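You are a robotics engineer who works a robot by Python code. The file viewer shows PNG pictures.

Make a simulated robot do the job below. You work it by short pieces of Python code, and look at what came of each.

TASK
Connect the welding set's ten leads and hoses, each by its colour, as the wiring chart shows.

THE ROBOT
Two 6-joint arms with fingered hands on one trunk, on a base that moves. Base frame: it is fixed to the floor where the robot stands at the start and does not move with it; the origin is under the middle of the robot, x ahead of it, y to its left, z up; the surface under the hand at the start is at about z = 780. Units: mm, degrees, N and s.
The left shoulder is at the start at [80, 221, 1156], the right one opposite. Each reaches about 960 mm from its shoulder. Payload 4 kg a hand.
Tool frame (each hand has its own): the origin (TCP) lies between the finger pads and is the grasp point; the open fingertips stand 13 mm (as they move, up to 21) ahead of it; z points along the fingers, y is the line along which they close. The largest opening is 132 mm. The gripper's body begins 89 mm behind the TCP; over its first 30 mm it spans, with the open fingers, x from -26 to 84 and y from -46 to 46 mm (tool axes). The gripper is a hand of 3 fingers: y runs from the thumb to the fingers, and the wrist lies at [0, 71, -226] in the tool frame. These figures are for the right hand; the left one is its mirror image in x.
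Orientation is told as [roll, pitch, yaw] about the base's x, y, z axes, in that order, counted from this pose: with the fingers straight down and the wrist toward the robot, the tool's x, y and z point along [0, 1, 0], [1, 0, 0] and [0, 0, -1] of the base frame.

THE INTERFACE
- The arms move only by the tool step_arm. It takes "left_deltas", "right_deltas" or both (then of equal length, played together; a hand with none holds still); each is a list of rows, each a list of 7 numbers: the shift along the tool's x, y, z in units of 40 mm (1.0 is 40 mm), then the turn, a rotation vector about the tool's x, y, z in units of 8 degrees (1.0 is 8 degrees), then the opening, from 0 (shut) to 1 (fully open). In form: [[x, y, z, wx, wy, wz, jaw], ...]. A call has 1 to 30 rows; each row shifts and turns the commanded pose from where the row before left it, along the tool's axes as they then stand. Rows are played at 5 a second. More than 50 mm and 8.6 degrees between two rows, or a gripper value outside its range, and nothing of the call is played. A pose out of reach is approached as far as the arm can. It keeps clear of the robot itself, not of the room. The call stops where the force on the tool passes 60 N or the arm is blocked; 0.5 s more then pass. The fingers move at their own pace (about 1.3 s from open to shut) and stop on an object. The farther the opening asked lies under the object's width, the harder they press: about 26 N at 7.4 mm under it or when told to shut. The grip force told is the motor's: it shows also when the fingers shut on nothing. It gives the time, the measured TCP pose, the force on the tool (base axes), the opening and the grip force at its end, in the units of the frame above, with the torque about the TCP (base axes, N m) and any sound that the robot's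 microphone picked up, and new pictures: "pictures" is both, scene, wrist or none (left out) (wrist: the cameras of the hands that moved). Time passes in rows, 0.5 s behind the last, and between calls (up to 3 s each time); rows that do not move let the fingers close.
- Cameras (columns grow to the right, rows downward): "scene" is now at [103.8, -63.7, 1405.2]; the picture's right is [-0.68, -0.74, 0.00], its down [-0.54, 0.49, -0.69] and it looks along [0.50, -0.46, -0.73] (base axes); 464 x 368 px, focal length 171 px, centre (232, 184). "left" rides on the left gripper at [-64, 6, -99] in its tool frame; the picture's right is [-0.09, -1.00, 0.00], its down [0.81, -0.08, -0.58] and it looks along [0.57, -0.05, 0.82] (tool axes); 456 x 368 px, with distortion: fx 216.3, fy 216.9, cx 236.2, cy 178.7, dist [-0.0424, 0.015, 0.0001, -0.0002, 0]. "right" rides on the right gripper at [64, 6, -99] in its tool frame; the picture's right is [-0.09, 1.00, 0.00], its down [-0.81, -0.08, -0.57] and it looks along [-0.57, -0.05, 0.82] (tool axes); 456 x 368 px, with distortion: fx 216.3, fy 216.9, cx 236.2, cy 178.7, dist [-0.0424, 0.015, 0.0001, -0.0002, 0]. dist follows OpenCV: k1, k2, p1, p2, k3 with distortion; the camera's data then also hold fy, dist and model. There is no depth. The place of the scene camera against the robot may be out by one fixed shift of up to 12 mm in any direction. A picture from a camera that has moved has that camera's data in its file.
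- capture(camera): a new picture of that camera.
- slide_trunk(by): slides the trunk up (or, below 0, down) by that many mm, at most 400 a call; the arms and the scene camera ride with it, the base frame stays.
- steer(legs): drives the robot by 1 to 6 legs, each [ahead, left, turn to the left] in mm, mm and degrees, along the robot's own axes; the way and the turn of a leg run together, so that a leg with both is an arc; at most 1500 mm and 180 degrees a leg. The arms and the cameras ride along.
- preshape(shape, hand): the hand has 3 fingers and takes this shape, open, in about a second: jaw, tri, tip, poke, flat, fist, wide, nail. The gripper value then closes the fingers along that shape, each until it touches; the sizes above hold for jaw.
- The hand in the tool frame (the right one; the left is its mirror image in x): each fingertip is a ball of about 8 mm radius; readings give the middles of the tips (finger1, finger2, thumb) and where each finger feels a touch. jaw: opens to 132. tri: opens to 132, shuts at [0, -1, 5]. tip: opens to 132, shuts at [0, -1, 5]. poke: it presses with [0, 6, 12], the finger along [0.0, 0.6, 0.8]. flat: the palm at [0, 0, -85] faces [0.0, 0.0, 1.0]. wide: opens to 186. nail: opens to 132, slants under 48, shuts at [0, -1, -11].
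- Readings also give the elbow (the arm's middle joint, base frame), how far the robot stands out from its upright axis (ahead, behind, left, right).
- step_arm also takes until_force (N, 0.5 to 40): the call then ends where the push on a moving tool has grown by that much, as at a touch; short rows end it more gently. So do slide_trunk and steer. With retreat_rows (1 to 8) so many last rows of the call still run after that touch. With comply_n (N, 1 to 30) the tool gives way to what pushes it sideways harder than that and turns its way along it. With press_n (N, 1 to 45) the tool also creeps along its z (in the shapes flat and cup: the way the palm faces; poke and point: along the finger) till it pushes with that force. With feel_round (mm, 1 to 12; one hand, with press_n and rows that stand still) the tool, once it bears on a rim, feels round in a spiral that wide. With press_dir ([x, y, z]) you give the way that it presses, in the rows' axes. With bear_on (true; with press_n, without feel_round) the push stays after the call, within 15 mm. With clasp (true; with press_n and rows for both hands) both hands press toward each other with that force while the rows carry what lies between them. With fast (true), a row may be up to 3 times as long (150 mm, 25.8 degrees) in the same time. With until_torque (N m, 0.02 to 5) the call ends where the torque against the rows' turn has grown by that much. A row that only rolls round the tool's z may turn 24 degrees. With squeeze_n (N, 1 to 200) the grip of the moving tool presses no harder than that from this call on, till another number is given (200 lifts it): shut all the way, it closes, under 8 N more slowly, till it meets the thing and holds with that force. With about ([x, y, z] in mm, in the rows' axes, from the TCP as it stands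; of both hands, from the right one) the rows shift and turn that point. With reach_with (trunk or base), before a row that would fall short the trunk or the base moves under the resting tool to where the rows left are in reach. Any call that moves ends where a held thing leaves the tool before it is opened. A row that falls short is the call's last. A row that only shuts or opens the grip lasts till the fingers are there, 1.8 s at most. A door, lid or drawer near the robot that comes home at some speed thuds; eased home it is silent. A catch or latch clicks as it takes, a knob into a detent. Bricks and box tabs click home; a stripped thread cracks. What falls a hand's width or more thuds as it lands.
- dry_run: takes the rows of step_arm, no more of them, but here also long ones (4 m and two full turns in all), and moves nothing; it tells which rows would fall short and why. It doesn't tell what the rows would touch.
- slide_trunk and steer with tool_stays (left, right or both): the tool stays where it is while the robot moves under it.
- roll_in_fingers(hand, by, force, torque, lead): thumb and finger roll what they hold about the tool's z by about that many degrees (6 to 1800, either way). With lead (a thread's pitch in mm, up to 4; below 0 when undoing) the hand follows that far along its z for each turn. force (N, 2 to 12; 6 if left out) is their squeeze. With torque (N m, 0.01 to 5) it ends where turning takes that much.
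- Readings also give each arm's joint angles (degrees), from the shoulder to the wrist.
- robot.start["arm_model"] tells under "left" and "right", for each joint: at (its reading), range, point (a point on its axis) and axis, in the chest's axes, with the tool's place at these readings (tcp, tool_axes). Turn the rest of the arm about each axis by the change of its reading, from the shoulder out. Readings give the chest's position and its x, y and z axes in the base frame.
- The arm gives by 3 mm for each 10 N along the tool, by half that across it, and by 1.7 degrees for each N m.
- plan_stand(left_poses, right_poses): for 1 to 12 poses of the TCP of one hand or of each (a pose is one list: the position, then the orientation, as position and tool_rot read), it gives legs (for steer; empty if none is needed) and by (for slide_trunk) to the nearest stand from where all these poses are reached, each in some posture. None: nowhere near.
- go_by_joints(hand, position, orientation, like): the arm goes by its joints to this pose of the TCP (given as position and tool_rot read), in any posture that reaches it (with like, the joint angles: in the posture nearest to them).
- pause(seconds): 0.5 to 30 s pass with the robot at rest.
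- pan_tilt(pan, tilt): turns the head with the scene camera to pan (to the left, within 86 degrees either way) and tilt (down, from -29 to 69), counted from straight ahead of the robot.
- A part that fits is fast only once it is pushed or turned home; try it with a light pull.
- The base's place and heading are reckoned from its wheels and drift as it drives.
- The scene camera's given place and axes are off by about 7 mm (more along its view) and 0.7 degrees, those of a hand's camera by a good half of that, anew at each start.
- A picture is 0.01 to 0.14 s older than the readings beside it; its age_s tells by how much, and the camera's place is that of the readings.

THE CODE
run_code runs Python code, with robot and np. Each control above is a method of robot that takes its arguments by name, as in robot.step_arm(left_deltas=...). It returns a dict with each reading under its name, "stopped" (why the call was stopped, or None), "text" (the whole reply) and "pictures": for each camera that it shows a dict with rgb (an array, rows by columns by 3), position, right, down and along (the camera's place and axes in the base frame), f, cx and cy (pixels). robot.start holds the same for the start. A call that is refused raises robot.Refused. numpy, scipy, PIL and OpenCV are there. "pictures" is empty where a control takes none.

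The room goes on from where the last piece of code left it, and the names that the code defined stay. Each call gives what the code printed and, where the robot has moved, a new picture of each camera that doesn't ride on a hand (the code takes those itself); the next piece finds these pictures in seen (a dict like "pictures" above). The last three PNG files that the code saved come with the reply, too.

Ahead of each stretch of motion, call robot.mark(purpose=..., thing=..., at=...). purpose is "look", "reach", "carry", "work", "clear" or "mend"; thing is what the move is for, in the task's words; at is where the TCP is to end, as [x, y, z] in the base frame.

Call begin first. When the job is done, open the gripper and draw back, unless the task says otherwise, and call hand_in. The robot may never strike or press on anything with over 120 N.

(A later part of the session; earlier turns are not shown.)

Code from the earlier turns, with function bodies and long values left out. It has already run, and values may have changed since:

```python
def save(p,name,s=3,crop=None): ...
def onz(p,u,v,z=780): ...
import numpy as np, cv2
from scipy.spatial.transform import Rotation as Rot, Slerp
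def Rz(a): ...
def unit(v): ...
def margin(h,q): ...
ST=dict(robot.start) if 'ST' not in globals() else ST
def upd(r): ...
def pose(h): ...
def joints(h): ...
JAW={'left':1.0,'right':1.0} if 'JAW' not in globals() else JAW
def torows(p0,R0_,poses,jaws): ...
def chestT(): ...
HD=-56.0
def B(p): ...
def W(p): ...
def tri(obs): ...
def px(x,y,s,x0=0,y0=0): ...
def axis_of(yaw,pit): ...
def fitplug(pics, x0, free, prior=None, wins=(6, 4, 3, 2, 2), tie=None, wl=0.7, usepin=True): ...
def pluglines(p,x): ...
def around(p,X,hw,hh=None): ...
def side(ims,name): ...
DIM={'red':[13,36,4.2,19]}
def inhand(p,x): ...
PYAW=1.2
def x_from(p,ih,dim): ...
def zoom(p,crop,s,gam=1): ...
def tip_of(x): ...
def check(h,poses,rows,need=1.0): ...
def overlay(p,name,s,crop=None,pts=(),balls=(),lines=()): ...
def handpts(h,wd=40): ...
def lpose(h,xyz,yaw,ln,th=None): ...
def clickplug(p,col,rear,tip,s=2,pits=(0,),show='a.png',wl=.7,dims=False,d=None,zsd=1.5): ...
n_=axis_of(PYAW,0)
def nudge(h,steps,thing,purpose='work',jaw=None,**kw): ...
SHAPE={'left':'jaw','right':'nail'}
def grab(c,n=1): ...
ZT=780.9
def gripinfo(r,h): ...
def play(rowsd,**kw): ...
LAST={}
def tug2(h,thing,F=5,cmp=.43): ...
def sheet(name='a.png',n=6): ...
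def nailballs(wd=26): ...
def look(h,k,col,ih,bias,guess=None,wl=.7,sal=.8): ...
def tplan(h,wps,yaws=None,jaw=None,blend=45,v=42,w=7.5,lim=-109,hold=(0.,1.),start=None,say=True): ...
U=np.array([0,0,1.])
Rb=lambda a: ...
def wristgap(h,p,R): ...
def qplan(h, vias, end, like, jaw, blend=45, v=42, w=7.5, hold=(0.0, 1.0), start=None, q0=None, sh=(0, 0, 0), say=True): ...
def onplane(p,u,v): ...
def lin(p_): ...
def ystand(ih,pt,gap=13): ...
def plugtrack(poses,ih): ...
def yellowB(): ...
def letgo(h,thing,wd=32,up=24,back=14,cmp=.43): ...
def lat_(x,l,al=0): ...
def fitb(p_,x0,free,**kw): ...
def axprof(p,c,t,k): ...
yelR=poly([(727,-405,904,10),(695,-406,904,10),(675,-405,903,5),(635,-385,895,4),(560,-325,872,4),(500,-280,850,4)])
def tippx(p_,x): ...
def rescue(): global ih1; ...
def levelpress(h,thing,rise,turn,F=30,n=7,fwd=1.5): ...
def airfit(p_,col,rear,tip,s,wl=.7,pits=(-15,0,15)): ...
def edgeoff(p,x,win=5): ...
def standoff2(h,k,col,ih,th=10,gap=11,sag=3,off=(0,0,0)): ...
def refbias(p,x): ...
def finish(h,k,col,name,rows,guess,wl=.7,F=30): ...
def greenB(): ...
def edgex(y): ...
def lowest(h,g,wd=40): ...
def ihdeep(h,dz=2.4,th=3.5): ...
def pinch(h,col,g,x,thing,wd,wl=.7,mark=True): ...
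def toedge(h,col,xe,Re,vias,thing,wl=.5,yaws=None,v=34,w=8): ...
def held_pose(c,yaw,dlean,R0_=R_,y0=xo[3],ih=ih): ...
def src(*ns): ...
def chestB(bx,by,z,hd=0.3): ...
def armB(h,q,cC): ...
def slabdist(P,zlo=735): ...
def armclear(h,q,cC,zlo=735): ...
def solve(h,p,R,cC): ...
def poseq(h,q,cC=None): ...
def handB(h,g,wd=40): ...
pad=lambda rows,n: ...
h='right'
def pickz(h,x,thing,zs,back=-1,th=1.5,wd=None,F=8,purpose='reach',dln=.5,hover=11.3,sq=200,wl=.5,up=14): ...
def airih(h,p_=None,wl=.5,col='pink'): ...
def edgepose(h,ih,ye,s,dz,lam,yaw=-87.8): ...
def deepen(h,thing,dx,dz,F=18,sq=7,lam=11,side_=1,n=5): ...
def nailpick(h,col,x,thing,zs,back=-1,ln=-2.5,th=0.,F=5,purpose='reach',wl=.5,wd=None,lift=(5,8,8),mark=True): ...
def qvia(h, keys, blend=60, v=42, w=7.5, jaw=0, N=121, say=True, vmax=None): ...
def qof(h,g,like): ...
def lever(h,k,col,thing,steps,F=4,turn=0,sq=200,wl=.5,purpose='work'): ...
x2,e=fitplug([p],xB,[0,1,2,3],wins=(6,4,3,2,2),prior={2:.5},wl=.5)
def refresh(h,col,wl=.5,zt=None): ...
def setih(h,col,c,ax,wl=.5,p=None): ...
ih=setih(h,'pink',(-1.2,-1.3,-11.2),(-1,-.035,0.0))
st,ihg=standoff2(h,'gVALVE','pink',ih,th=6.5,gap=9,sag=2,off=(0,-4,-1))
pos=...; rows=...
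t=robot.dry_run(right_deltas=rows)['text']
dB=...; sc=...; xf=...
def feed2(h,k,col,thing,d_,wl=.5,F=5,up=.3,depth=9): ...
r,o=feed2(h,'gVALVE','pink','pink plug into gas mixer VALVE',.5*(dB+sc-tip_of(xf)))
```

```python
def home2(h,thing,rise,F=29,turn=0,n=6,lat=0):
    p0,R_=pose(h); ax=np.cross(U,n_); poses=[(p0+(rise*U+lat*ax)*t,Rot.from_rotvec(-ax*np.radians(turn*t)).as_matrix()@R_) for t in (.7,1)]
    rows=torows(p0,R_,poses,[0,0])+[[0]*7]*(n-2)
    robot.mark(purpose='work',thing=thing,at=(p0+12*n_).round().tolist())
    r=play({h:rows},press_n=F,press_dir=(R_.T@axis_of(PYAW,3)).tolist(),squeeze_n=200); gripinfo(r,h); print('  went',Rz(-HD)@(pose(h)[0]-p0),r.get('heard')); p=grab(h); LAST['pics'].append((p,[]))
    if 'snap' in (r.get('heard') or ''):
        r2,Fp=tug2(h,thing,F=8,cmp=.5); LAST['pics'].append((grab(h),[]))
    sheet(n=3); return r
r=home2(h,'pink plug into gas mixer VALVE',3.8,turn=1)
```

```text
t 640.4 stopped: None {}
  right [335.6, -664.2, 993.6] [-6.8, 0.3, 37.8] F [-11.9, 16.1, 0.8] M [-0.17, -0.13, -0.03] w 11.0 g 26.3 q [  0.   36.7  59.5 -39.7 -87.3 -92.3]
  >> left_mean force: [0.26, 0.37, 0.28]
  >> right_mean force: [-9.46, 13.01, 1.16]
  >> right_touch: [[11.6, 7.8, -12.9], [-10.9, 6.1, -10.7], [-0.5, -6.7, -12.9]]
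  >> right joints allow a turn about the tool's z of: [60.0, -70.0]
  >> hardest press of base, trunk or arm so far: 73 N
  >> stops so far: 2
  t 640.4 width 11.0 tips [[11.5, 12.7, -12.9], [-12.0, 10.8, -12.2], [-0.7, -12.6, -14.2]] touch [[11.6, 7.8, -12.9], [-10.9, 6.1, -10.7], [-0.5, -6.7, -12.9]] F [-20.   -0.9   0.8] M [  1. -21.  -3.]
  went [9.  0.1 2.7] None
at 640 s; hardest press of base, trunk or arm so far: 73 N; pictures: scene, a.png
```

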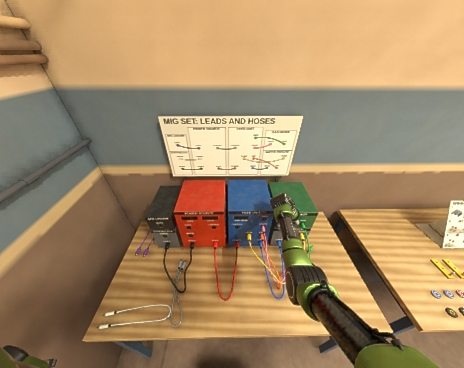

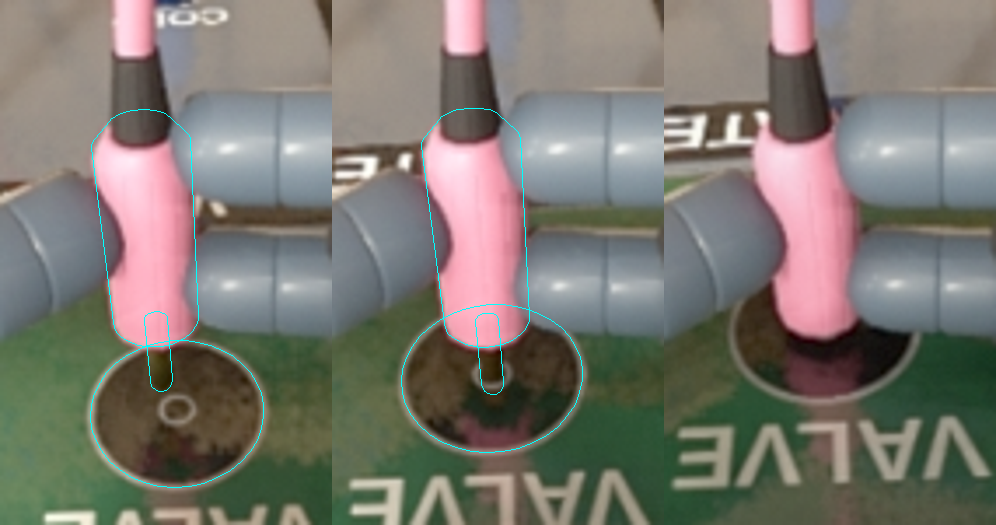

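```python
r=home2(h,'pink plug into gas mixer VALVE',1.0,n=4,F=30)
```

```text
t 641.6 stopped: None {'heard': 'snap'}
  right [338.0, -668.6, 994.8] [-6.8, 0.2, 37.9] F [-13.5, 20.1, 1.5] M [-0.21, -0.15, 0.03] w 11.5 g 25.8 q [  0.   37.9  57.4 -39.7 -86.7 -91.8]
  >> left_mean force: [0.09, 0.0, -0.19]
  >> right_mean force: [-12.55, 18.26, 0.7]
  >> right_touch: [[12.2, 6.6, -12.9], [-12.3, 7.0, -11.5], [0.2, -6.6, -14.0]]
  >> right joints allow a turn about the tool's z of: [50.0, -70.0]
  >> heard: snap
  >> hardest press of base, trunk or arm so far: 73 N
  >> stops so far: 2
  t 641.6 width 11.5 tips [[11.5, 12.7, -12.9], [-12.0, 10.8, -12.2], [0.4, -10.5, -16.0]] touch [[12.2, 6.6, -12.9], [-12.3, 7.0, -11.5], [0.2, -6.6, -14.0]] F [-24.2   0.    1.5] M [  1. -26.   3.]
  went [ 4.2 -0.   1.4] snap
t 642.4 stopped: None {}
  right [338.8, -666.9, 996.0] [-7.3, 0.2, 38.1] F [2.0, -5.4, -1.7] M [0.1, 0.06, -0.03] w 11.1 g 26.6 q [  0.   35.9  61.7 -39.6 -87.8 -92.8]
  >> right_touch: [[12.6, 7.5, -11.9], [-11.5, 6.1, -10.1], [0.6, -6.5, -12.8]]
  >> right joints allow a turn about the tool's z of: [90.0, -70.0]
  >> hardest press of base, trunk or arm so far: 73 N
  >> stops so far: 2
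  pull: commanded 16.1, went [-1.9  1.1  1.1] F [ 5.6 -1.4 -1.7] width 11.1
at 642 s; hardest press of base, trunk or arm so far: 73 N; pictures: scene, a.png
```

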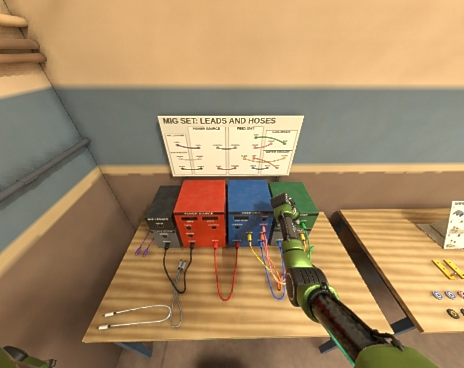

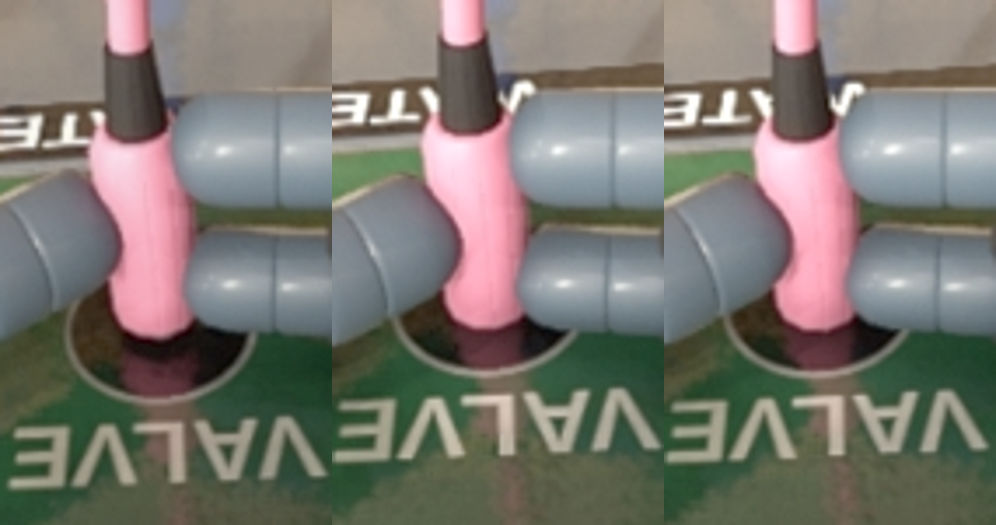

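```python
r=letgo(h,'pink plug in gas mixer VALVE',wd=30,up=26,back=22); p=grab(h,2); save(p,'a.png',3); pS=grab('scene',3); zoom(pS,(240,200,380,320),8).save('b.png'); pG=p
```

```text
t 645.6 stopped: None {}
  right [321.6, -645.9, 1018.0] [-7.2, 0.2, 37.9] F [-0.5, -0.7, -0.3] M [0.03, 0.03, 0.04] w 30.6 g 0.0 q [  0.1  31.7  72.5 -39.6 -93.  -97.3]
  >> right joints allow a turn about the tool's z of: [40.0, -70.0]
  >> hardest press of base, trunk or arm so far: 73 N
  >> stops so far: 2
at 646 s; hardest press of base, trunk or arm so far: 73 N; pictures: scene, a.png, b.png
```

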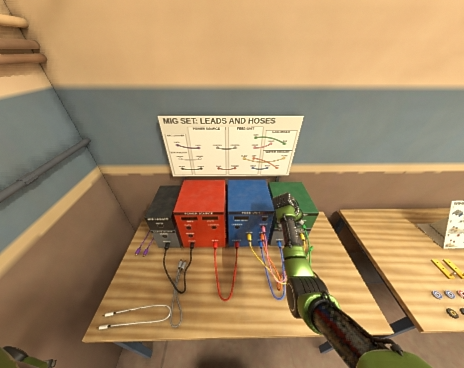

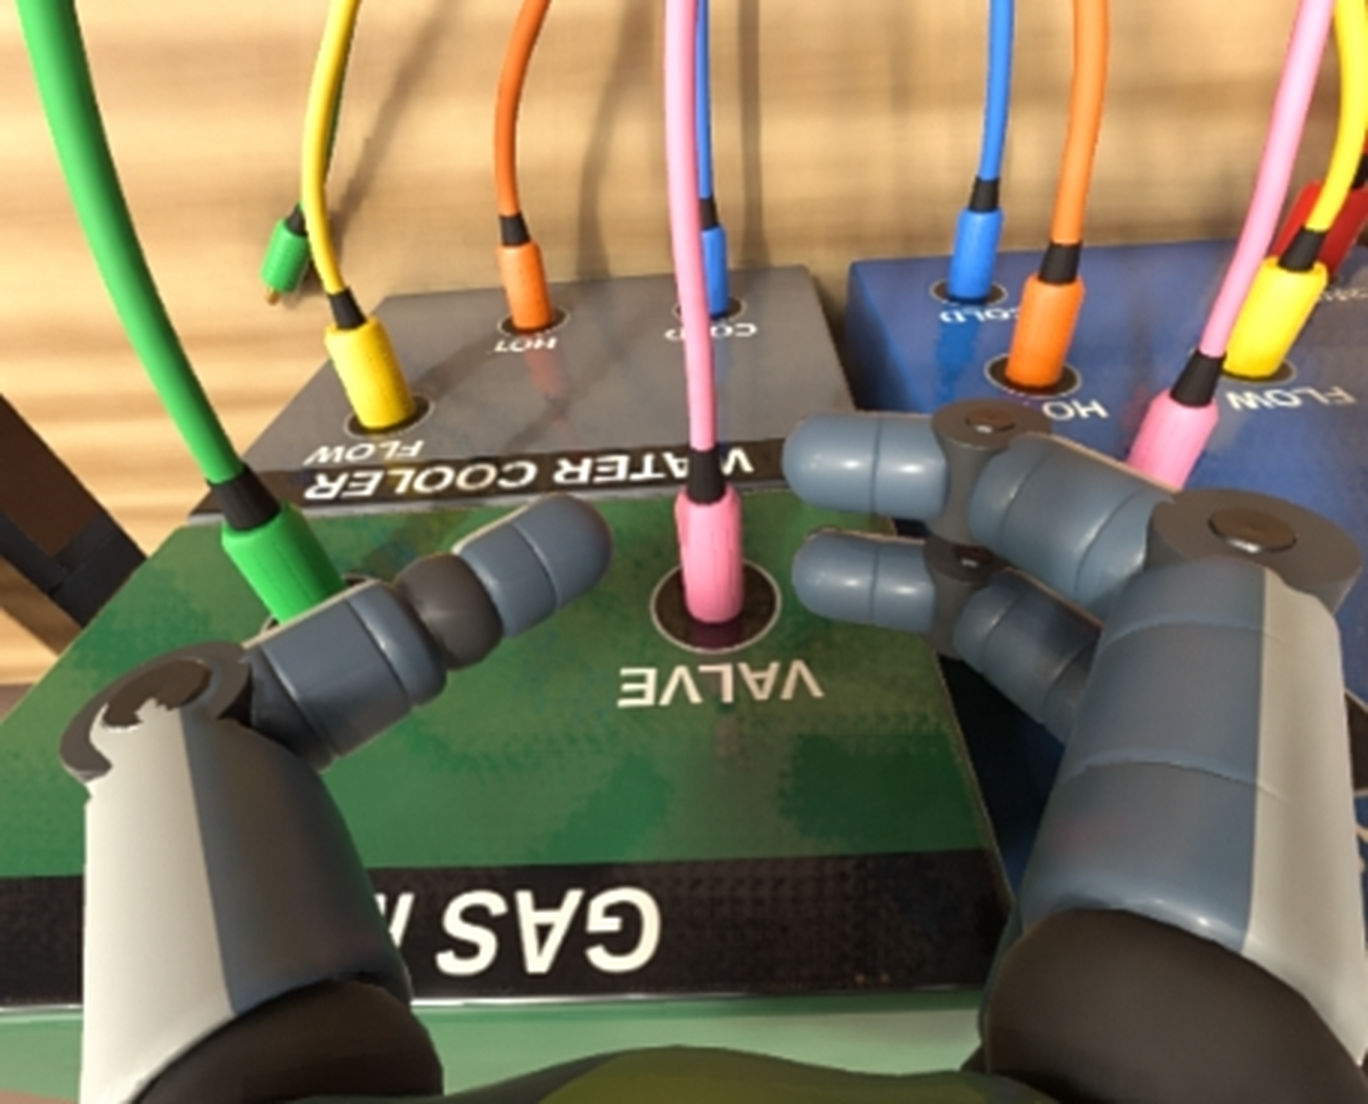

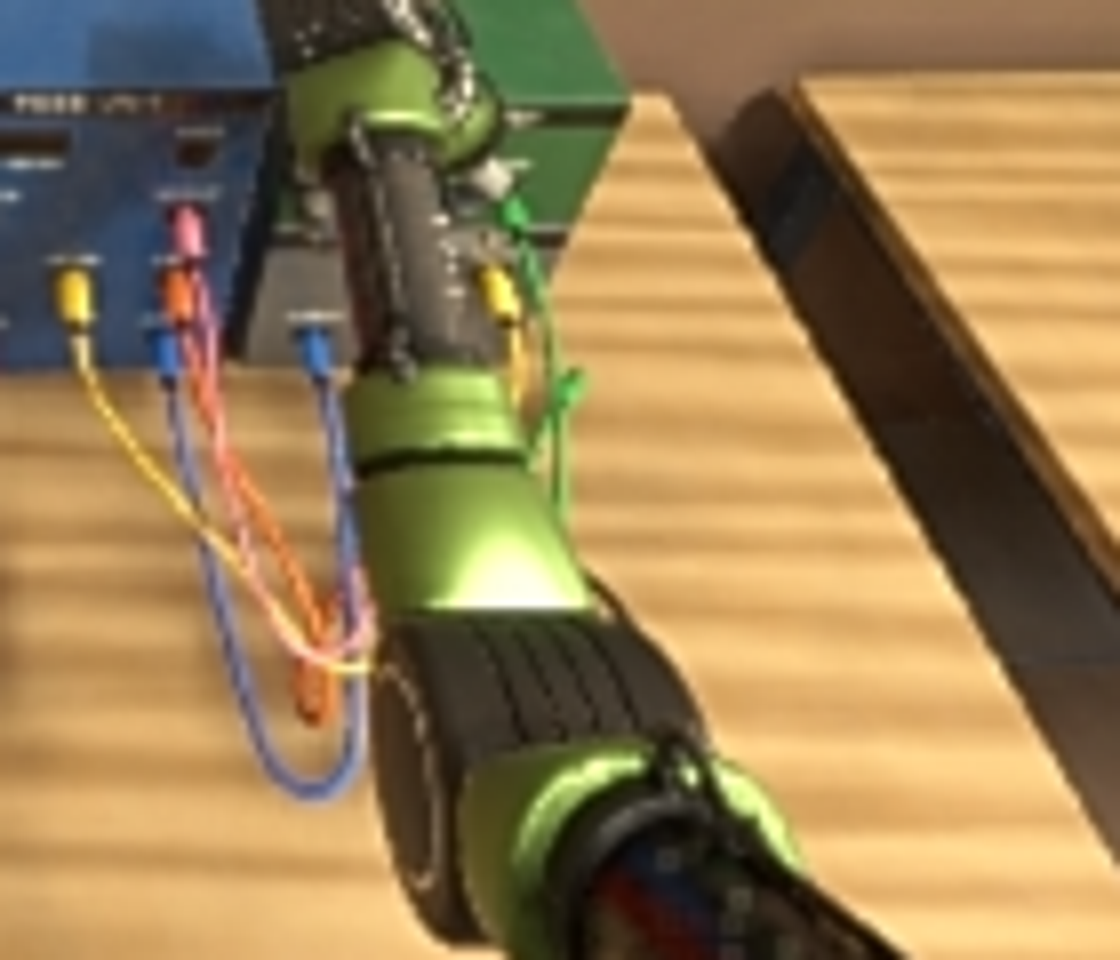

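```python
xG=clickplug(pG,'green',(295,228),(270,303),s=3,pits=(0,-8,8),wl=.5)
def shifted(p_,zc): 
    q=dict(p_); q['position']=np.array(p_['position'],float)+[0,0,zc-ST['chest position'][2]]; return q
pLo=shifted(pS,754.6); pHi=shifted(pS,1527)
lo=[px(*q,3) for q in [(1135,172),(1160,182),(1182,202),(1210,260),(1226,330),(1226,380),(1208,417),(1180,433),(1160,436),(1130,428),(1112,410),(1117,398)]]
hi=[px(*q,6,220,200) for q in [(503,195),(515,225),(520,270),(527,350),(530,430),(527,490),(515,515),(498,523),(482,500),(483,440),(505,375),(530,325),(540,305)]]
hi=np.array(hi); s=np.r_[0,np.cumsum(np.linalg.norm(np.diff(hi,axis=0),axis=1))]; ss=np.linspace(0,s[-1],200); H=np.c_[np.interp(ss,s,hi[:,0]),np.interp(ss,s,hi[:,1])]
for q in lo:
    res=[tri([(pLo,*q),(pHi,*h_)]) for h_ in H]; e=np.array([max(r_[1]) for r_ in res]); js=[j for j in range(len(e)) if e[j]<4 and e[j]<=e[max(j-8,0):j+9].min()]
    print([ (B(res[j][0]).round().tolist(),int(j)) for j in js][:4])
```

```text
green [ 703.  -488.5  789.1  -40.7    0.     8.3   35.     2.7   16. ] err 0.23 click length 45.7
green [ 703.8 -488.1  791.6  -42.9   -8.     8.3   35.     2.7   16. ] err 0.19 click length 50.9
green [ 700.  -484.6  791.6  -38.9    8.     8.3   35.     2.7   16. ] err 0.36 click length 41.1
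[]
[([675.0, -394.0, 998.0], 7)]
[([636.0, -391.0, 986.0], 23)]
[([573.0, -387.0, 954.0], 53), ([520.0, -342.0, 962.0], 162)]
[([522.0, -383.0, 917.0], 81), ([456.0, -320.0, 934.0], 127)]
[([496.0, -380.0, 889.0], 97), ([454.0, -338.0, 904.0], 119)]
[([501.0, -391.0, 859.0], 100), ([465.0, -353.0, 874.0], 117)]
[([536.0, -412.0, 829.0], 91), ([477.0, -353.0, 856.0], 122)]
[([571.0, -430.0, 809.0], 81), ([490.0, -352.0, 848.0], 127)]
[([635.0, -455.0, 788.0], 62), ([540.0, -371.0, 831.0], 145)]
[([690.0, -471.0, 785.0], 45), ([720.0, -499.0, 772.0], 199)]
[([684.0, -464.0, 801.0], 44), ([702.0, -483.0, 794.0], 197), ([705.0, -486.0, 792.0], 198), ([709.0, -489.0, 791.0], 199)]
at 646 s; hardest press of base, trunk or arm so far: 73 N; pictures: a.png
```

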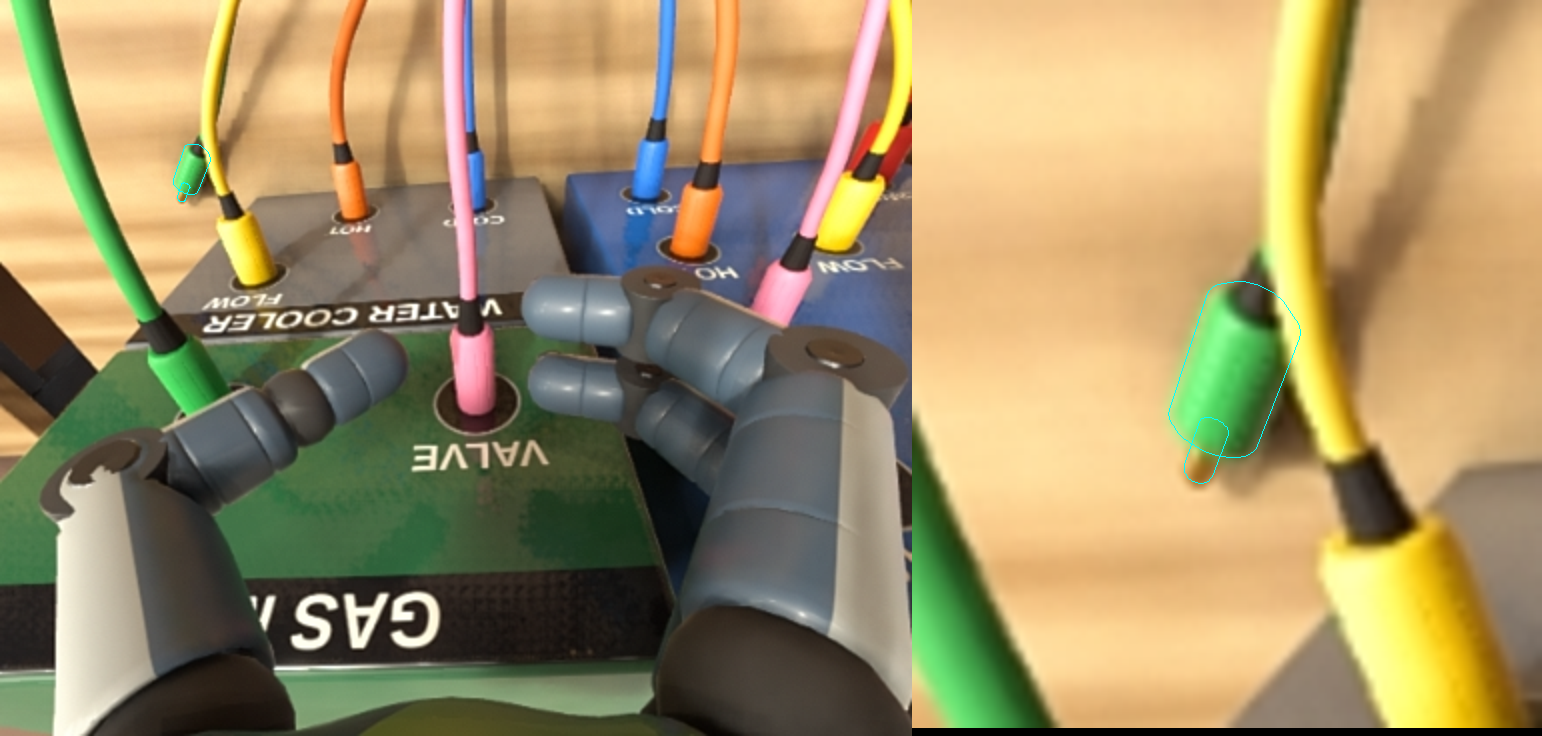

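```python
def best(h,g,cC):
    S=[s[1] if isinstance(s,tuple) else s for s in solve(h,*g,cC)]; S=[q for q in S if q[4]<0]
    if not S: return -99,None
    q=max(S,key=lambda q:margin(h,q)); return int(margin(h,q)),q
for hh in ('left','right'):
    g1=lpose(hh,[703,-490,779],-75,-2.5,-6); g2=lpose(hh,[668,-522,779],-58,-2.5,-3); g3=lpose(hh,[700,-170,1034],2,0,5)
    for bx,by in ((60,-250),(100,-150),(100,-250),(100,-350),(150,-150),(150,-250),(150,-350)):
        out=[]
        for z in (1200,1280,1360,1440,1520,1580):
            cC=chestB(bx,by,z); out.append((z,best(hh,g1,cC)[0],best(hh,g2,cC)[0],best(hh,g3,cC)[0]))
        print(hh,(bx,by),out)
```

```text
left (60, -250) [(1200, -99, -99, -99), (1280, -99, -99, -99), (1360, -99, -99, -10), (1440, -99, -99, -3), (1520, -99, -99, 5), (1580, -99, -99, 13)]
left (100, -150) [(1200, -99, -99, -99), (1280, -99, -99, -99), (1360, -99, -99, -99), (1440, -99, -99, -8), (1520, -99, -99, 0), (1580, -99, -99, 8)]
left (100, -250) [(1200, 31, -99, -99), (1280, -99, -99, -99), (1360, -99, -99, -14), (1440, -99, -99, -7), (1520, -99, -99, 1), (1580, -99, -99, 8)]
left (100, -350) [(1200, 29, 19, -99), (1280, 39, 28, -99), (1360, 32, 24, -9), (1440, -99, -99, -2), (1520, -99, -99, 5), (1580, -99, -99, 12)]
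left (150, -150) [(1200, -99, -99, -99), (1280, -99, -99, -99), (1360, -99, -99, -99), (1440, -99, -99, -14), (1520, -99, -99, -5), (1580, -99, -99, 1)]
left (150, -250) [(1200, 28, 20, -99), (1280, 34, 11, -99), (1360, -99, -99, -99), (1440, -99, -99, -11), (1520, -99, -99, -3), (1580, -99, -99, 4)]
left (150, -350) [(1200, 23, 13, -99), (1280, 33, 22, -99), (1360, 43, 33, -13), (1440, -99, -99, -6), (1520, -99, -99, 2), (1580, -99, -99, 9)]
right (60, -250) [(1200, -99, -99, -99), (1280, -12, -99, -14), (1360, -99, 0, -8), (1440, -99, -99, 0), (1520, -99, -99, 10), (1580, -99, -99, -99)]
right (100, -150) [(1200, -99, -99, -99), (1280, -99, -13, -99), (1360, 1, -1, -13), (1440, -99, -99, -6), (1520, -99, -99, 1), (1580, -99, -99, 9)]
right (100, -250) [(1200, -99, -99, -99), (1280, -99, -99, -99), (1360, -4, -7, -14), (1440, -99, 11, -6), (1520, -99, -99, 2), (1580, -99, -99, 12)]
right (100, -350) [(1200, -99, -99, -99), (1280, -99, -99, -99), (1360, -3, -10, -8), (1440, -99, 11, 0), (1520, -99, -99, -99), (1580, -99, -99, -99)]
right (150, -150) [(1200, -99, -99, -99), (1280, -99, -99, -99), (1360, -10, -6, -99), (1440, 13, 7, -11), (1520, -99, -99, -3), (1580, -99, -99, 4)]
right (150, -250) [(1200, -99, -99, -99), (1280, -99, -99, -99), (1360, -14, -12, -99), (1440, 4, 1, -12), (1520, -99, -99, -3), (1580, -99, -99, 4)]
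right (150, -350) [(1200, -99, -99, -99), (1280, -99, -99, -99), (1360, -14, -99, -99), (1440, 5, -1, -8), (1520, -99, -99, 2), (1580, -99, -99, -99)]
at 646 s; hardest press of base, trunk or arm so far: 73 N; pictures: none, as the robot has not moved
```

```python
pc=[q for q in [(385,296),(190,522),(0,720)]]
print('cooler corner',B(onz(pG,*px(385,296,3),ZT)).round(1),'left corner',B(onz(pG,*px(805,267,3),ZT)).round(1))
def boxd(X,lo,hi): return np.linalg.norm(np.maximum(np.maximum(np.array(lo)-X,X-np.array(hi)),0),axis=1)
def handX(h,g,wd):
    P,R_=nailballs(min(wd,48)); P2,R2=handpts(h,wd); P=np.r_[P,P2[6:]]; R_=np.r_[R_,R2[6:]]; return np.array([B(g[0]+g[1]@a) for a in P]),R_
def coold(h,g,wd):
    X,R_=handX(h,g,wd); Xr=(X-[732,-451,0])@Rz(PYAW); d=boxd(Xr,[0,0,700],[300,220,1083])-R_; return round(float(d.min()),1),int(d.argmin())
grU=np.concatenate([np.linspace(a,b,8) for a,b in zip([(720,-392,1005),(675,-394,998),(636,-391,986),(573,-387,954),(522,-383,917),(496,-380,889)],[(675,-394,998),(636,-391,986),(573,-387,954),(522,-383,917),(496,-380,889),(477,-353,856)])])
print(np.array(yelR).round()[::max(1,len(yelR)//8)].T)
def cabd(h,g,wd,Cb,r=5):
    X,R_=handX(h,g,wd); return round(float((np.linalg.norm(X[:,None]-np.array(Cb)[None],axis=2).min(1)-R_-r).min()),1)
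hh='left'; SH=SHAPE[hh]
for yaw in (-43,-55,-65,-75):
  for th,ln in ((-8,-2.5),(-8,-10)):
    g_=lpose(hh,[705,-489,780],yaw,ln,th); print(yaw,th,ln,[coold(hh,g_,wd) for wd in (26,40)],cabd(hh,g_,30,grU),cabd(hh,g_,30,yelR),(Rz(-HD)@g_[1][:,2]).round(2))
```

```text
cooler corner [ 730.4 -454.   780.9] left corner [ 723.  -237.2  780.9]
[[ 727.  707.  690.  677.  654.  622.  575.  534.]
 [-405. -406. -406. -405. -394. -375. -337. -305.]
 [ 904.  904.  904.  903.  899.  891.  877.  862.]
 [  10.   10.    9.    5.    4.    4.    4.    4.]]
Traceback (most recent call last):
  File "code323", line 15, in <module>
    g_=lpose(hh,[705,-489,780],yaw,ln,th); print(yaw,th,ln,[coold(hh,g_,wd) for wd in (26,40)],cabd(hh,g_,30,grU),cabd(hh,g_,30,yelR),(Rz(-HD)@g_[1][:,2]).round(2))
                                                                                                                  ~~~~^^^^^^^^^^^^^^^
  File "code323", line 11, in cabd
    X,R_=handX(h,g,wd); return round(float((np.linalg.norm(X[:,None]-np.array(Cb)[None],axis=2).min(1)-R_-r).min()),1)
                                                           ~~~~~~~~~^~~~~~~~~~~~~~~~~~~
ValueError: operands could not be broadcast together with shapes (61,1,3) (1,72,4)
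at 646 s; hardest press of base, trunk or arm so far: 73 N; pictures: none, as the robot has not moved
```

```python
def cabd(h,g,wd,Cb):
    Cb=np.array(Cb,float); X,R_=handX(h,g,wd); r=Cb[:,3] if Cb.shape[1]==4 else np.full(len(Cb),4.5); D=np.linalg.norm(X[:,None]-Cb[None,:,:3],axis=2)-R_[:,None]-r[None]; return round(float(D.min()),1),int(D.min(1).argmin())
print(np.c_[handpts('left',30)[0],handpts('left',30)[1]].round().T)
for yaw in (-43,-55,-65,-75):
  for th,ln in ((-8,-2.5),(-8,-10),(-14,-2.5)):
    g_=lpose(hh,[705,-489,780],yaw,ln,th); print(yaw,th,ln,[coold(hh,g_,wd) for wd in (26,40)],cabd(hh,g_,30,grU),cabd(hh,g_,30,yelR),(Rz(-HD)@g_[1][:,2]).round(2),(Rz(-HD)@g_[1][:,1]).round(2))
```

```text
[[  12.  -12.    0.   14.  -14.    0.    0.    0.    0.    0.  -68.  -45.    0.]
 [  23.   23.  -23.   53.   53.  -53.   30.  -30.    0.   25.    6.    6.   71.]
 [   5.    5.    4.  -25.  -25.  -25. -100. -100. -135. -172. -105. -120. -226.]
 [   8.    8.    8.   13.   13.   13.   28.   28.   32.   40.   24.   18.   58.]]
-43 -8 -2.5 [(-13.0, 47), (-13.0, 47)] (88.8, 58) (30.1, 58) [-0.1  0.1 -1. ] [-0.7 -0.7 -0. ]
-43 -8 -10 [(-9.5, 47), (-13.0, 47)] (94.2, 58) (43.8, 58) [ 0.   0.2 -1. ] [-0.7 -0.7 -0.2]
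-43 -14 -2.5 [(-11.1, 47), (-13.0, 47)] (93.2, 58) (35.0, 58) [-0.1  0.2 -1. ] [-0.7 -0.7 -0. ]
-55 -8 -2.5 [(-3.7, 47), (-6.3, 47)] (86.0, 58) (19.7, 58) [-0.   0.1 -1. ] [-0.8 -0.6 -0. ]
-55 -8 -10 [(0.2, 47), (-2.5, 47)] (88.5, 58) (31.7, 58) [ 0.1  0.2 -1. ] [-0.8 -0.6 -0.2]
-55 -14 -2.5 [(0.4, 47), (-2.2, 47)] (89.6, 58) (26.6, 58) [-0.1  0.2 -1. ] [-0.8 -0.6 -0. ]
-65 -8 -2.5 [(6.3, 47), (4.4, 47)] (84.9, 58) (11.9, 58) [-0.   0.1 -1. ] [-0.9 -0.4 -0. ]
-65 -8 -10 [(9.1, 47), (7.2, 47)] (85.6, 58) (22.0, 58) [ 0.1  0.2 -1. ] [-0.9 -0.4 -0.2]
-65 -14 -2.5 [(10.8, 47), (8.9, 47)] (87.6, 58) (20.1, 58) [-0.1  0.2 -1. ] [-0.9 -0.4 -0. ]
-75 -8 -2.5 [(16.8, 55), (15.7, 47)] (84.5, 58) (5.1, 58) [ 0.   0.1 -1. ] [-1.  -0.3 -0. ]
-75 -8 -10 [(18.4, 47), (17.3, 47)] (84.4, 58) (13.2, 58) [ 0.1  0.2 -1. ] [-0.9 -0.2 -0.2]
-75 -14 -2.5 [(21.6, 47), (20.5, 47)] (86.6, 58) (14.5, 58) [-0.   0.2 -1. ] [-1.  -0.3 -0. ]
at 646 s; hardest press of base, trunk or arm so far: 73 N; pictures: none, as the robot has not moved
```

```python
cC=chestT(); print(B(cC[0]))
BX,BY,CZ=100,-330,1330
g1=lpose('left',[705,-489,780],-65,-2.5,-9); g2=lpose('left',[690,-505,780],-60,-2.5,-5); g3=lpose('left',[700,-170,1034],2,0,7)
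for z in (1290,1310,1330,1350): print(z,[best('left',g_,chestB(BX,BY,z))[0] for g_ in (g1,g2,(g1[0]+60*U,g1[1]))])
print(best('left',g3,chestB(BX,BY,1580)))
sh=np.array([BX+8,BY,CZ-cC[0][2]])
gA=lpose('left',np.array([672,-520,895])-sh,-60,-6,6); print(B(gA[0]),best('left',gA,cC))
qL=best('left',gA,cC)[1]
posL,rowsL,QL=qvia('left',[([300,470,1050],None),([480,130,1100],None),(B(gA[0]),qL)],blend=[120,150],v=46,w=8,jaw=40/132)
qP=np.array([92,-2,108,0,-80,-80.]); gP=poseq('right',qP); X,R_=handB('right',gP); print('park',B(gP[0]),'xmax',(X[:,0]+R_).max().round(),armB('right',qP,cC)[0][2:6].round().tolist())
posR,rowsR,QR=qvia('right',[([620,-310,1075],None),([420,-600,1080],None),(B(gP[0]),qP)],blend=[40,150],v=46,w=8,jaw=30/132)
for P_ in (posL,posR): print(np.array([B(p_) for p_,_ in P_]).round().T)
```

```text
[  -2.6    1.7 1495.8]
1290 [29, 34, 29]
1310 [18, 28, 31]
1330 [-99, 14, 34]
1350 [-99, -99, 29]
(12, array([ -15.3,   21.1,   77.2,  -41. , -102.1,  -78.1]))
[ 564.  -190.  1060.8] (26, array([ -48.1,   36.6,   69.5,  -43.3,  -88.3, -106.1]))
  rows 22 margin 5 q min [ -48.  -13.   69.  -43. -110. -147.] max [  73.   37.  138.  -14.  -69. -106.] step 9.0
park [ 151.2 -695.1  989. ] xmax 195.0 [[74.0, -244.0, 1120.0], [71.0, -359.0, 1114.0], [65.0, -583.0, 1178.0], [64.0, -613.0, 1115.0]]
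  rows 17 margin 6 q min [   1.   -2.   78.  -39. -109.  -98.] max [ 92.  30. 115.   0. -80. -80.] step 11.0
[[ 174.  202.  231.  258.  285.  310.  333.  355.  376.  397.  418.  438.  456.  473.  489.  503.  515.  527.  538.  550.  559.  564.]
 [ 598.  569.  540.  510.  477.  442.  404.  366.  326.  286.  247.  206.  165.  123.   81.   38.   -5.  -49.  -92. -136. -173. -190.]
 [ 959.  979. 1000. 1019. 1035. 1048. 1058. 1065. 1071. 1077. 1083. 1087. 1090. 1091. 1090. 1087. 1083. 1078. 1073. 1067. 1063. 1061.]]
[[ 665.  632.  601.  575.  549.  523.  497.  468.  437.  402.  365.  325.  285.  244.  203.  168.  151.]
 [-293. -307. -337. -375. -413. -450. -488. -523. -556. -585. -610. -631. -648. -662. -677. -689. -695.]
 [1033. 1062. 1075. 1076. 1077. 1077. 1078. 1077. 1073. 1067. 1058. 1047. 1034. 1020. 1006.  995.  989.]]
at 646 s; hardest press of base, trunk or arm so far: 73 N; pictures: none, as the robot has not moved
```

```python
n=max(len(rowsR),len(rowsL)); t=robot.dry_run(right_deltas=pad(rowsR,n),left_deltas=pad(rowsL,n))['text']; print(t[:200]); assert 'fall short' not in t
robot.mark(purpose='reach',thing='loose green plug',at=g1[0].round().tolist())
r=robot.preshape(shape='nail',hand='left'); upd(r); SHAPE['left']='nail'; JAW['left']=1
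r=play({'right':pad(rowsR,n),'left':pad(rowsL,n)}); print(B(pose('left')[0]),B(pose('right')[0]),r['stands out'])
p=grab('left',2); save(p,'a.png',2.5); pR=grab('right'); save(pR,'b.png',2)
```

```text
every row is in reach
left fingertips at the last pose, as now bent (base frame): [[317.0, -475.0, 1053.0], [307.0, -496.0, 1056.0], [358.0, -508.0, 1061.0]]
right fingertips at the last pose, as now 
t 652.2 stopped: None {}
  right [-312.7, -436.0, 987.9] [-33.9, -39.8, -45.3] F [0.2, -0.3, 0.0] M [0.04, 0.0, -0.01] w 30.6 g 0.1 q [ 92.2  -2.4 108.5   0.4 -80.1 -80.3]
  left [331.6, -496.7, 1059.5] [6.0, 6.0, 154.0] F [-0.2, 0.3, 0.6] M [0.02, 0.0, -0.02] w 39.3 g 0.1 q [ -48.3   36.3   70.3  -43.4  -88.6 -106.2]
  >> left joints allow a turn about the tool's z of: [60.0, -50.0]
  >> right joints allow a turn about the tool's z of: [70.0, -70.0]
  >> hardest press of base, trunk or arm so far: 73 N
  >> stops so far: 2
[ 562.5 -194.1 1059.5] [ 151.9 -694.3  987.9] [636.0, 290.0, 319.0, 711.0]
at 652 s; hardest press of base, trunk or arm so far: 73 N; pictures: scene, a.png, b.png
```

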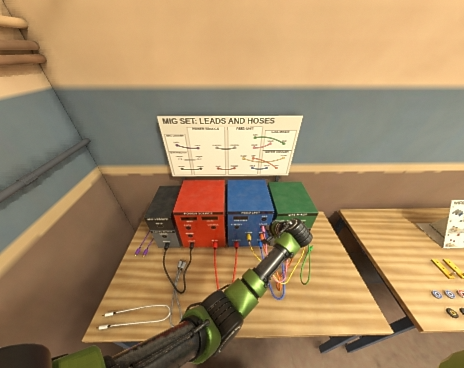

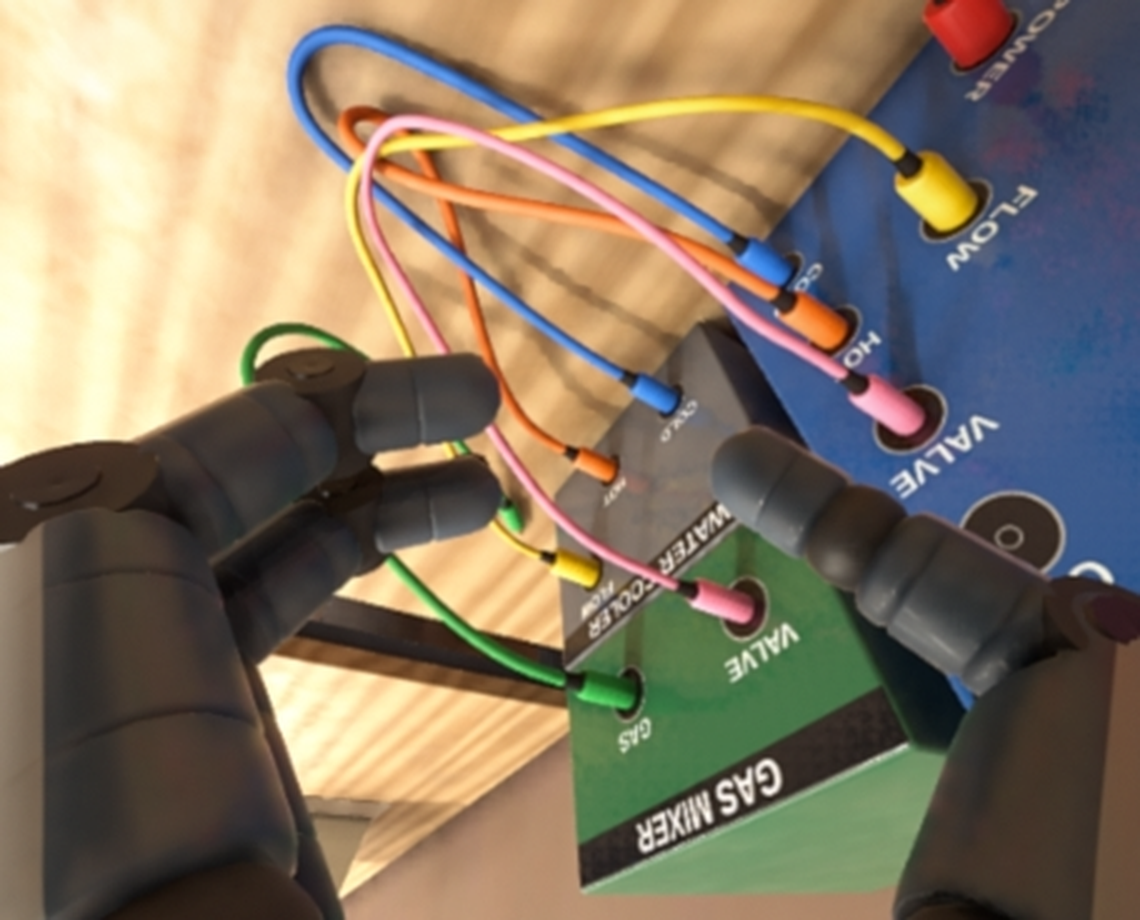

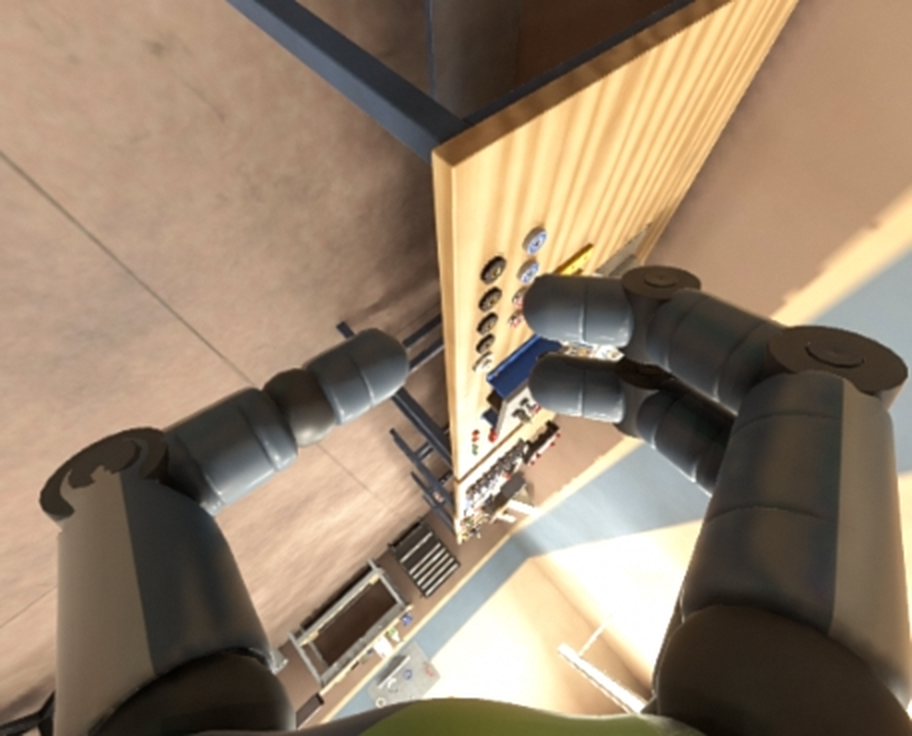

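```python
print([B(onz(pR,*px(*q,2),ZT)).round() for q in [(452,168),(462,470)]],[B(onz(pR,*px(*q,2),ZT-38)).round() for q in [(432,152),(452,470)]])
for bx in (80,90,100): print(bx,[[best('left',g_,chestB(bx,-335,z))[0] for g_ in (g1,g2)] for z in (1250,1270,1290)])
g_=pose('left'); print([coold('left',(g_[0]+Rz(HD)@np.array([98,-335,0.])*t,g_[1]),40)[0] for t in np.linspace(0,1,11)],[cabd('left',(g_[0]+Rz(HD)@np.array([98,-335,0.])*t,g_[1]),40,grU)[0] for t in np.linspace(0,1,11)])
```

```text
[array([ 331., -857.,  781.]), array([  404., -2221.,   781.])] [array([ 339., -866.,  743.]), array([  389., -2298.,   743.])]
80 [[33, 31], [27, 34], [13, 27]]
90 [[33, 30], [33, 32], [26, 33]]
100 [[31, 28], [34, 31], [32, 34]]
[122.2, 98.6, 82.1, 73.6, 65.7, 58.0, 50.4, 43.1, 36.2, 30.3, 42.7] [188.7, 160.7, 135.0, 112.5, 93.1, 81.6, 70.6, 69.0, 81.1, 102.0, 126.1]
at 652 s; hardest press of base, trunk or arm so far: 73 N; pictures: none, as the robot has not moved
```

```python
robot.mark(purpose='reach',thing='loose green plug',at=g1[0].round().tolist())
r=robot.steer(legs=[[97,-336,0]]); upd(r); print(r['stopped'],r['robot x, y, heading'],B(np.r_[r['robot x, y, heading'][:2],0]),B(r['left_position']),B(r['right_position']),r.get('heard'))
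p=grab('left',2); save(p,'a.png',2.5); pA=p
```

```text
None [-44.0, -184.7, -55.3] [  93.8 -331.1    0. ] [ 664.4 -520.7 1060.9] [  255.5 -1025.2   989.5] None
at 655 s; hardest press of base, trunk or arm so far: 73 N; pictures: scene, a.png
```

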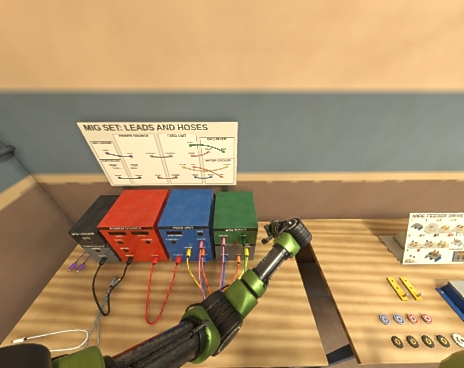

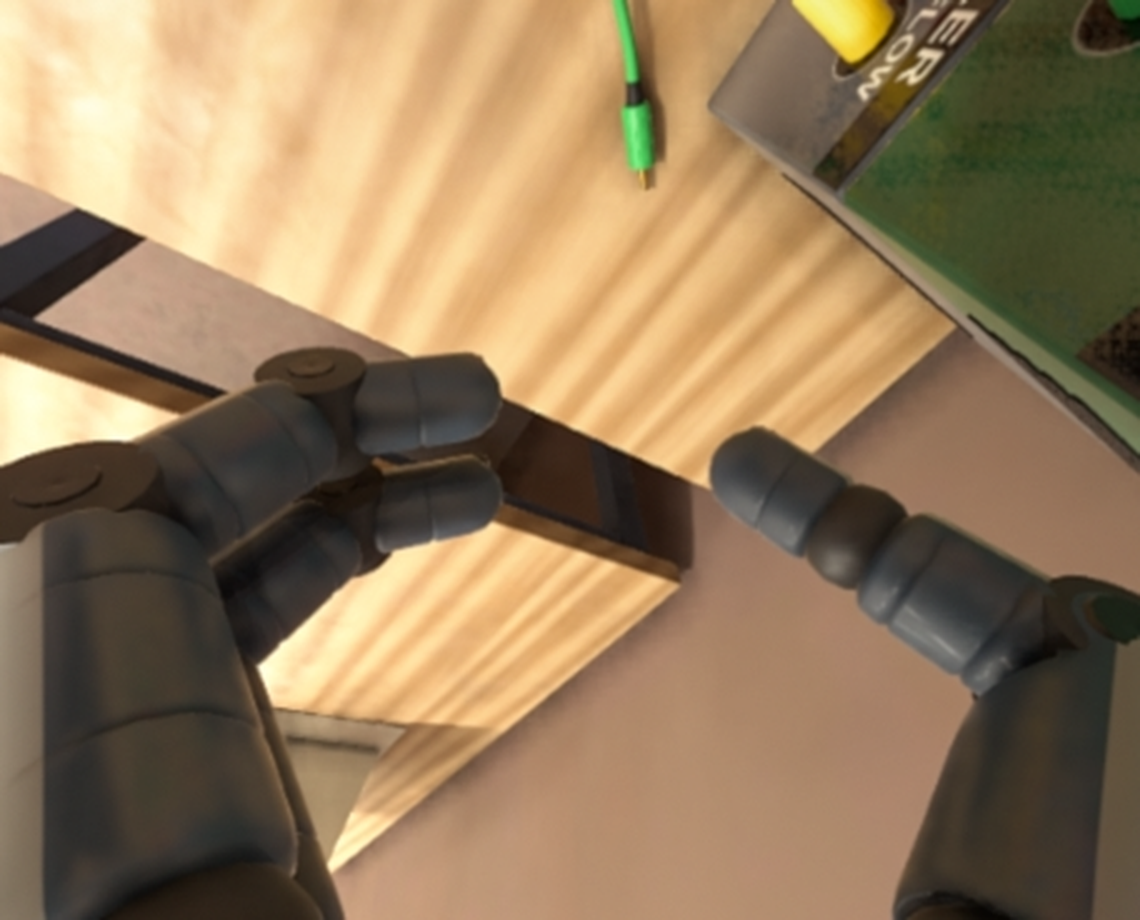

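```python
h='left'; cn=B(onz(pA,*px(709,104,2.5),ZT)); print('corner',cn)
xG2=clickplug(pA,'green',(636,105),(645,188),s=2.5,pits=(-6,),wl=.5,show=None)
cC=chestT(); c2=(cC[0]-[0,0,215],cC[1]); P_,_=armB(h,joints(h),c2); print(P_.round().T)
S=np.concatenate([np.linspace(P_[i],P_[i+1],12) for i in range(2,5)]); print('arm to green',np.linalg.norm(S[:,None]-grU[None],axis=2).min().round())
g_=pose(h); print([ (coold(h,(g_[0]-U*d,g_[1]),40)[0],cabd(h,(g_[0]-U*d,g_[1]),40,grU)[0],cabd(h,(g_[0]-U*d,g_[1]),40,yelR)[0]) for d in (50,100,150,215)])
```

```text
corner [ 735.  -451.5  780.9]
green [ 706.6 -488.4  790.9  -44.8   -6.     8.3   35.     2.7   16. ] err 0.24 click length 48.3
[[ 170.  171.  340.  418.  568.  614.  662.]
 [-110. -110. -296. -382. -547. -526. -520.]
 [1386. 1282. 1002.  997. 1065. 1017.  849.]]
arm to green 123.0
[(24.1, 93.2, 139.7), (24.1, 74.3, 104.0), (24.1, 48.2, 76.2), (24.1, 48.8, 56.3)]
at 655 s; hardest press of base, trunk or arm so far: 73 N; pictures: none, as the robot has not moved
```

```python
r=robot.slide_trunk(by=-215); upd(r); print(r['stopped'],r['chest position'],B(r['left_position']),B(r['right_position']),r['right_ft_force'])
p=grab(h,2); save(p,'b.png',2.5)
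x2,e=fitplug([p,pA],xG2,range(5),wins=(8,6,4,3,2,2),wl=.5); print(x2[:5],e)
x3,e=fitplug([p],x2,range(5),wins=(3,2,2),prior={2:.4},wl=.5); print(x3[:5],e); pB=p
overlay(p,None,7,around(p,W(x2[:3]),70,70),lines=pluglines(p,x3)).save('a.png')
```

```text
None [-43.7, -189.4, 1282.3] [ 664.1 -521.3  847.1] [  256.  -1027.4   773.3] [0.3, -0.1, 0.1]
[ 706.6 -487.5  791.5  -43.8   -6.2] 0.280945584494391
[ 707.8 -487.7  789.6  -44.3   -5.1] 0.18768703546206222
at 658 s; hardest press of base, trunk or arm so far: 73 N; pictures: scene, b.png, a.png
```

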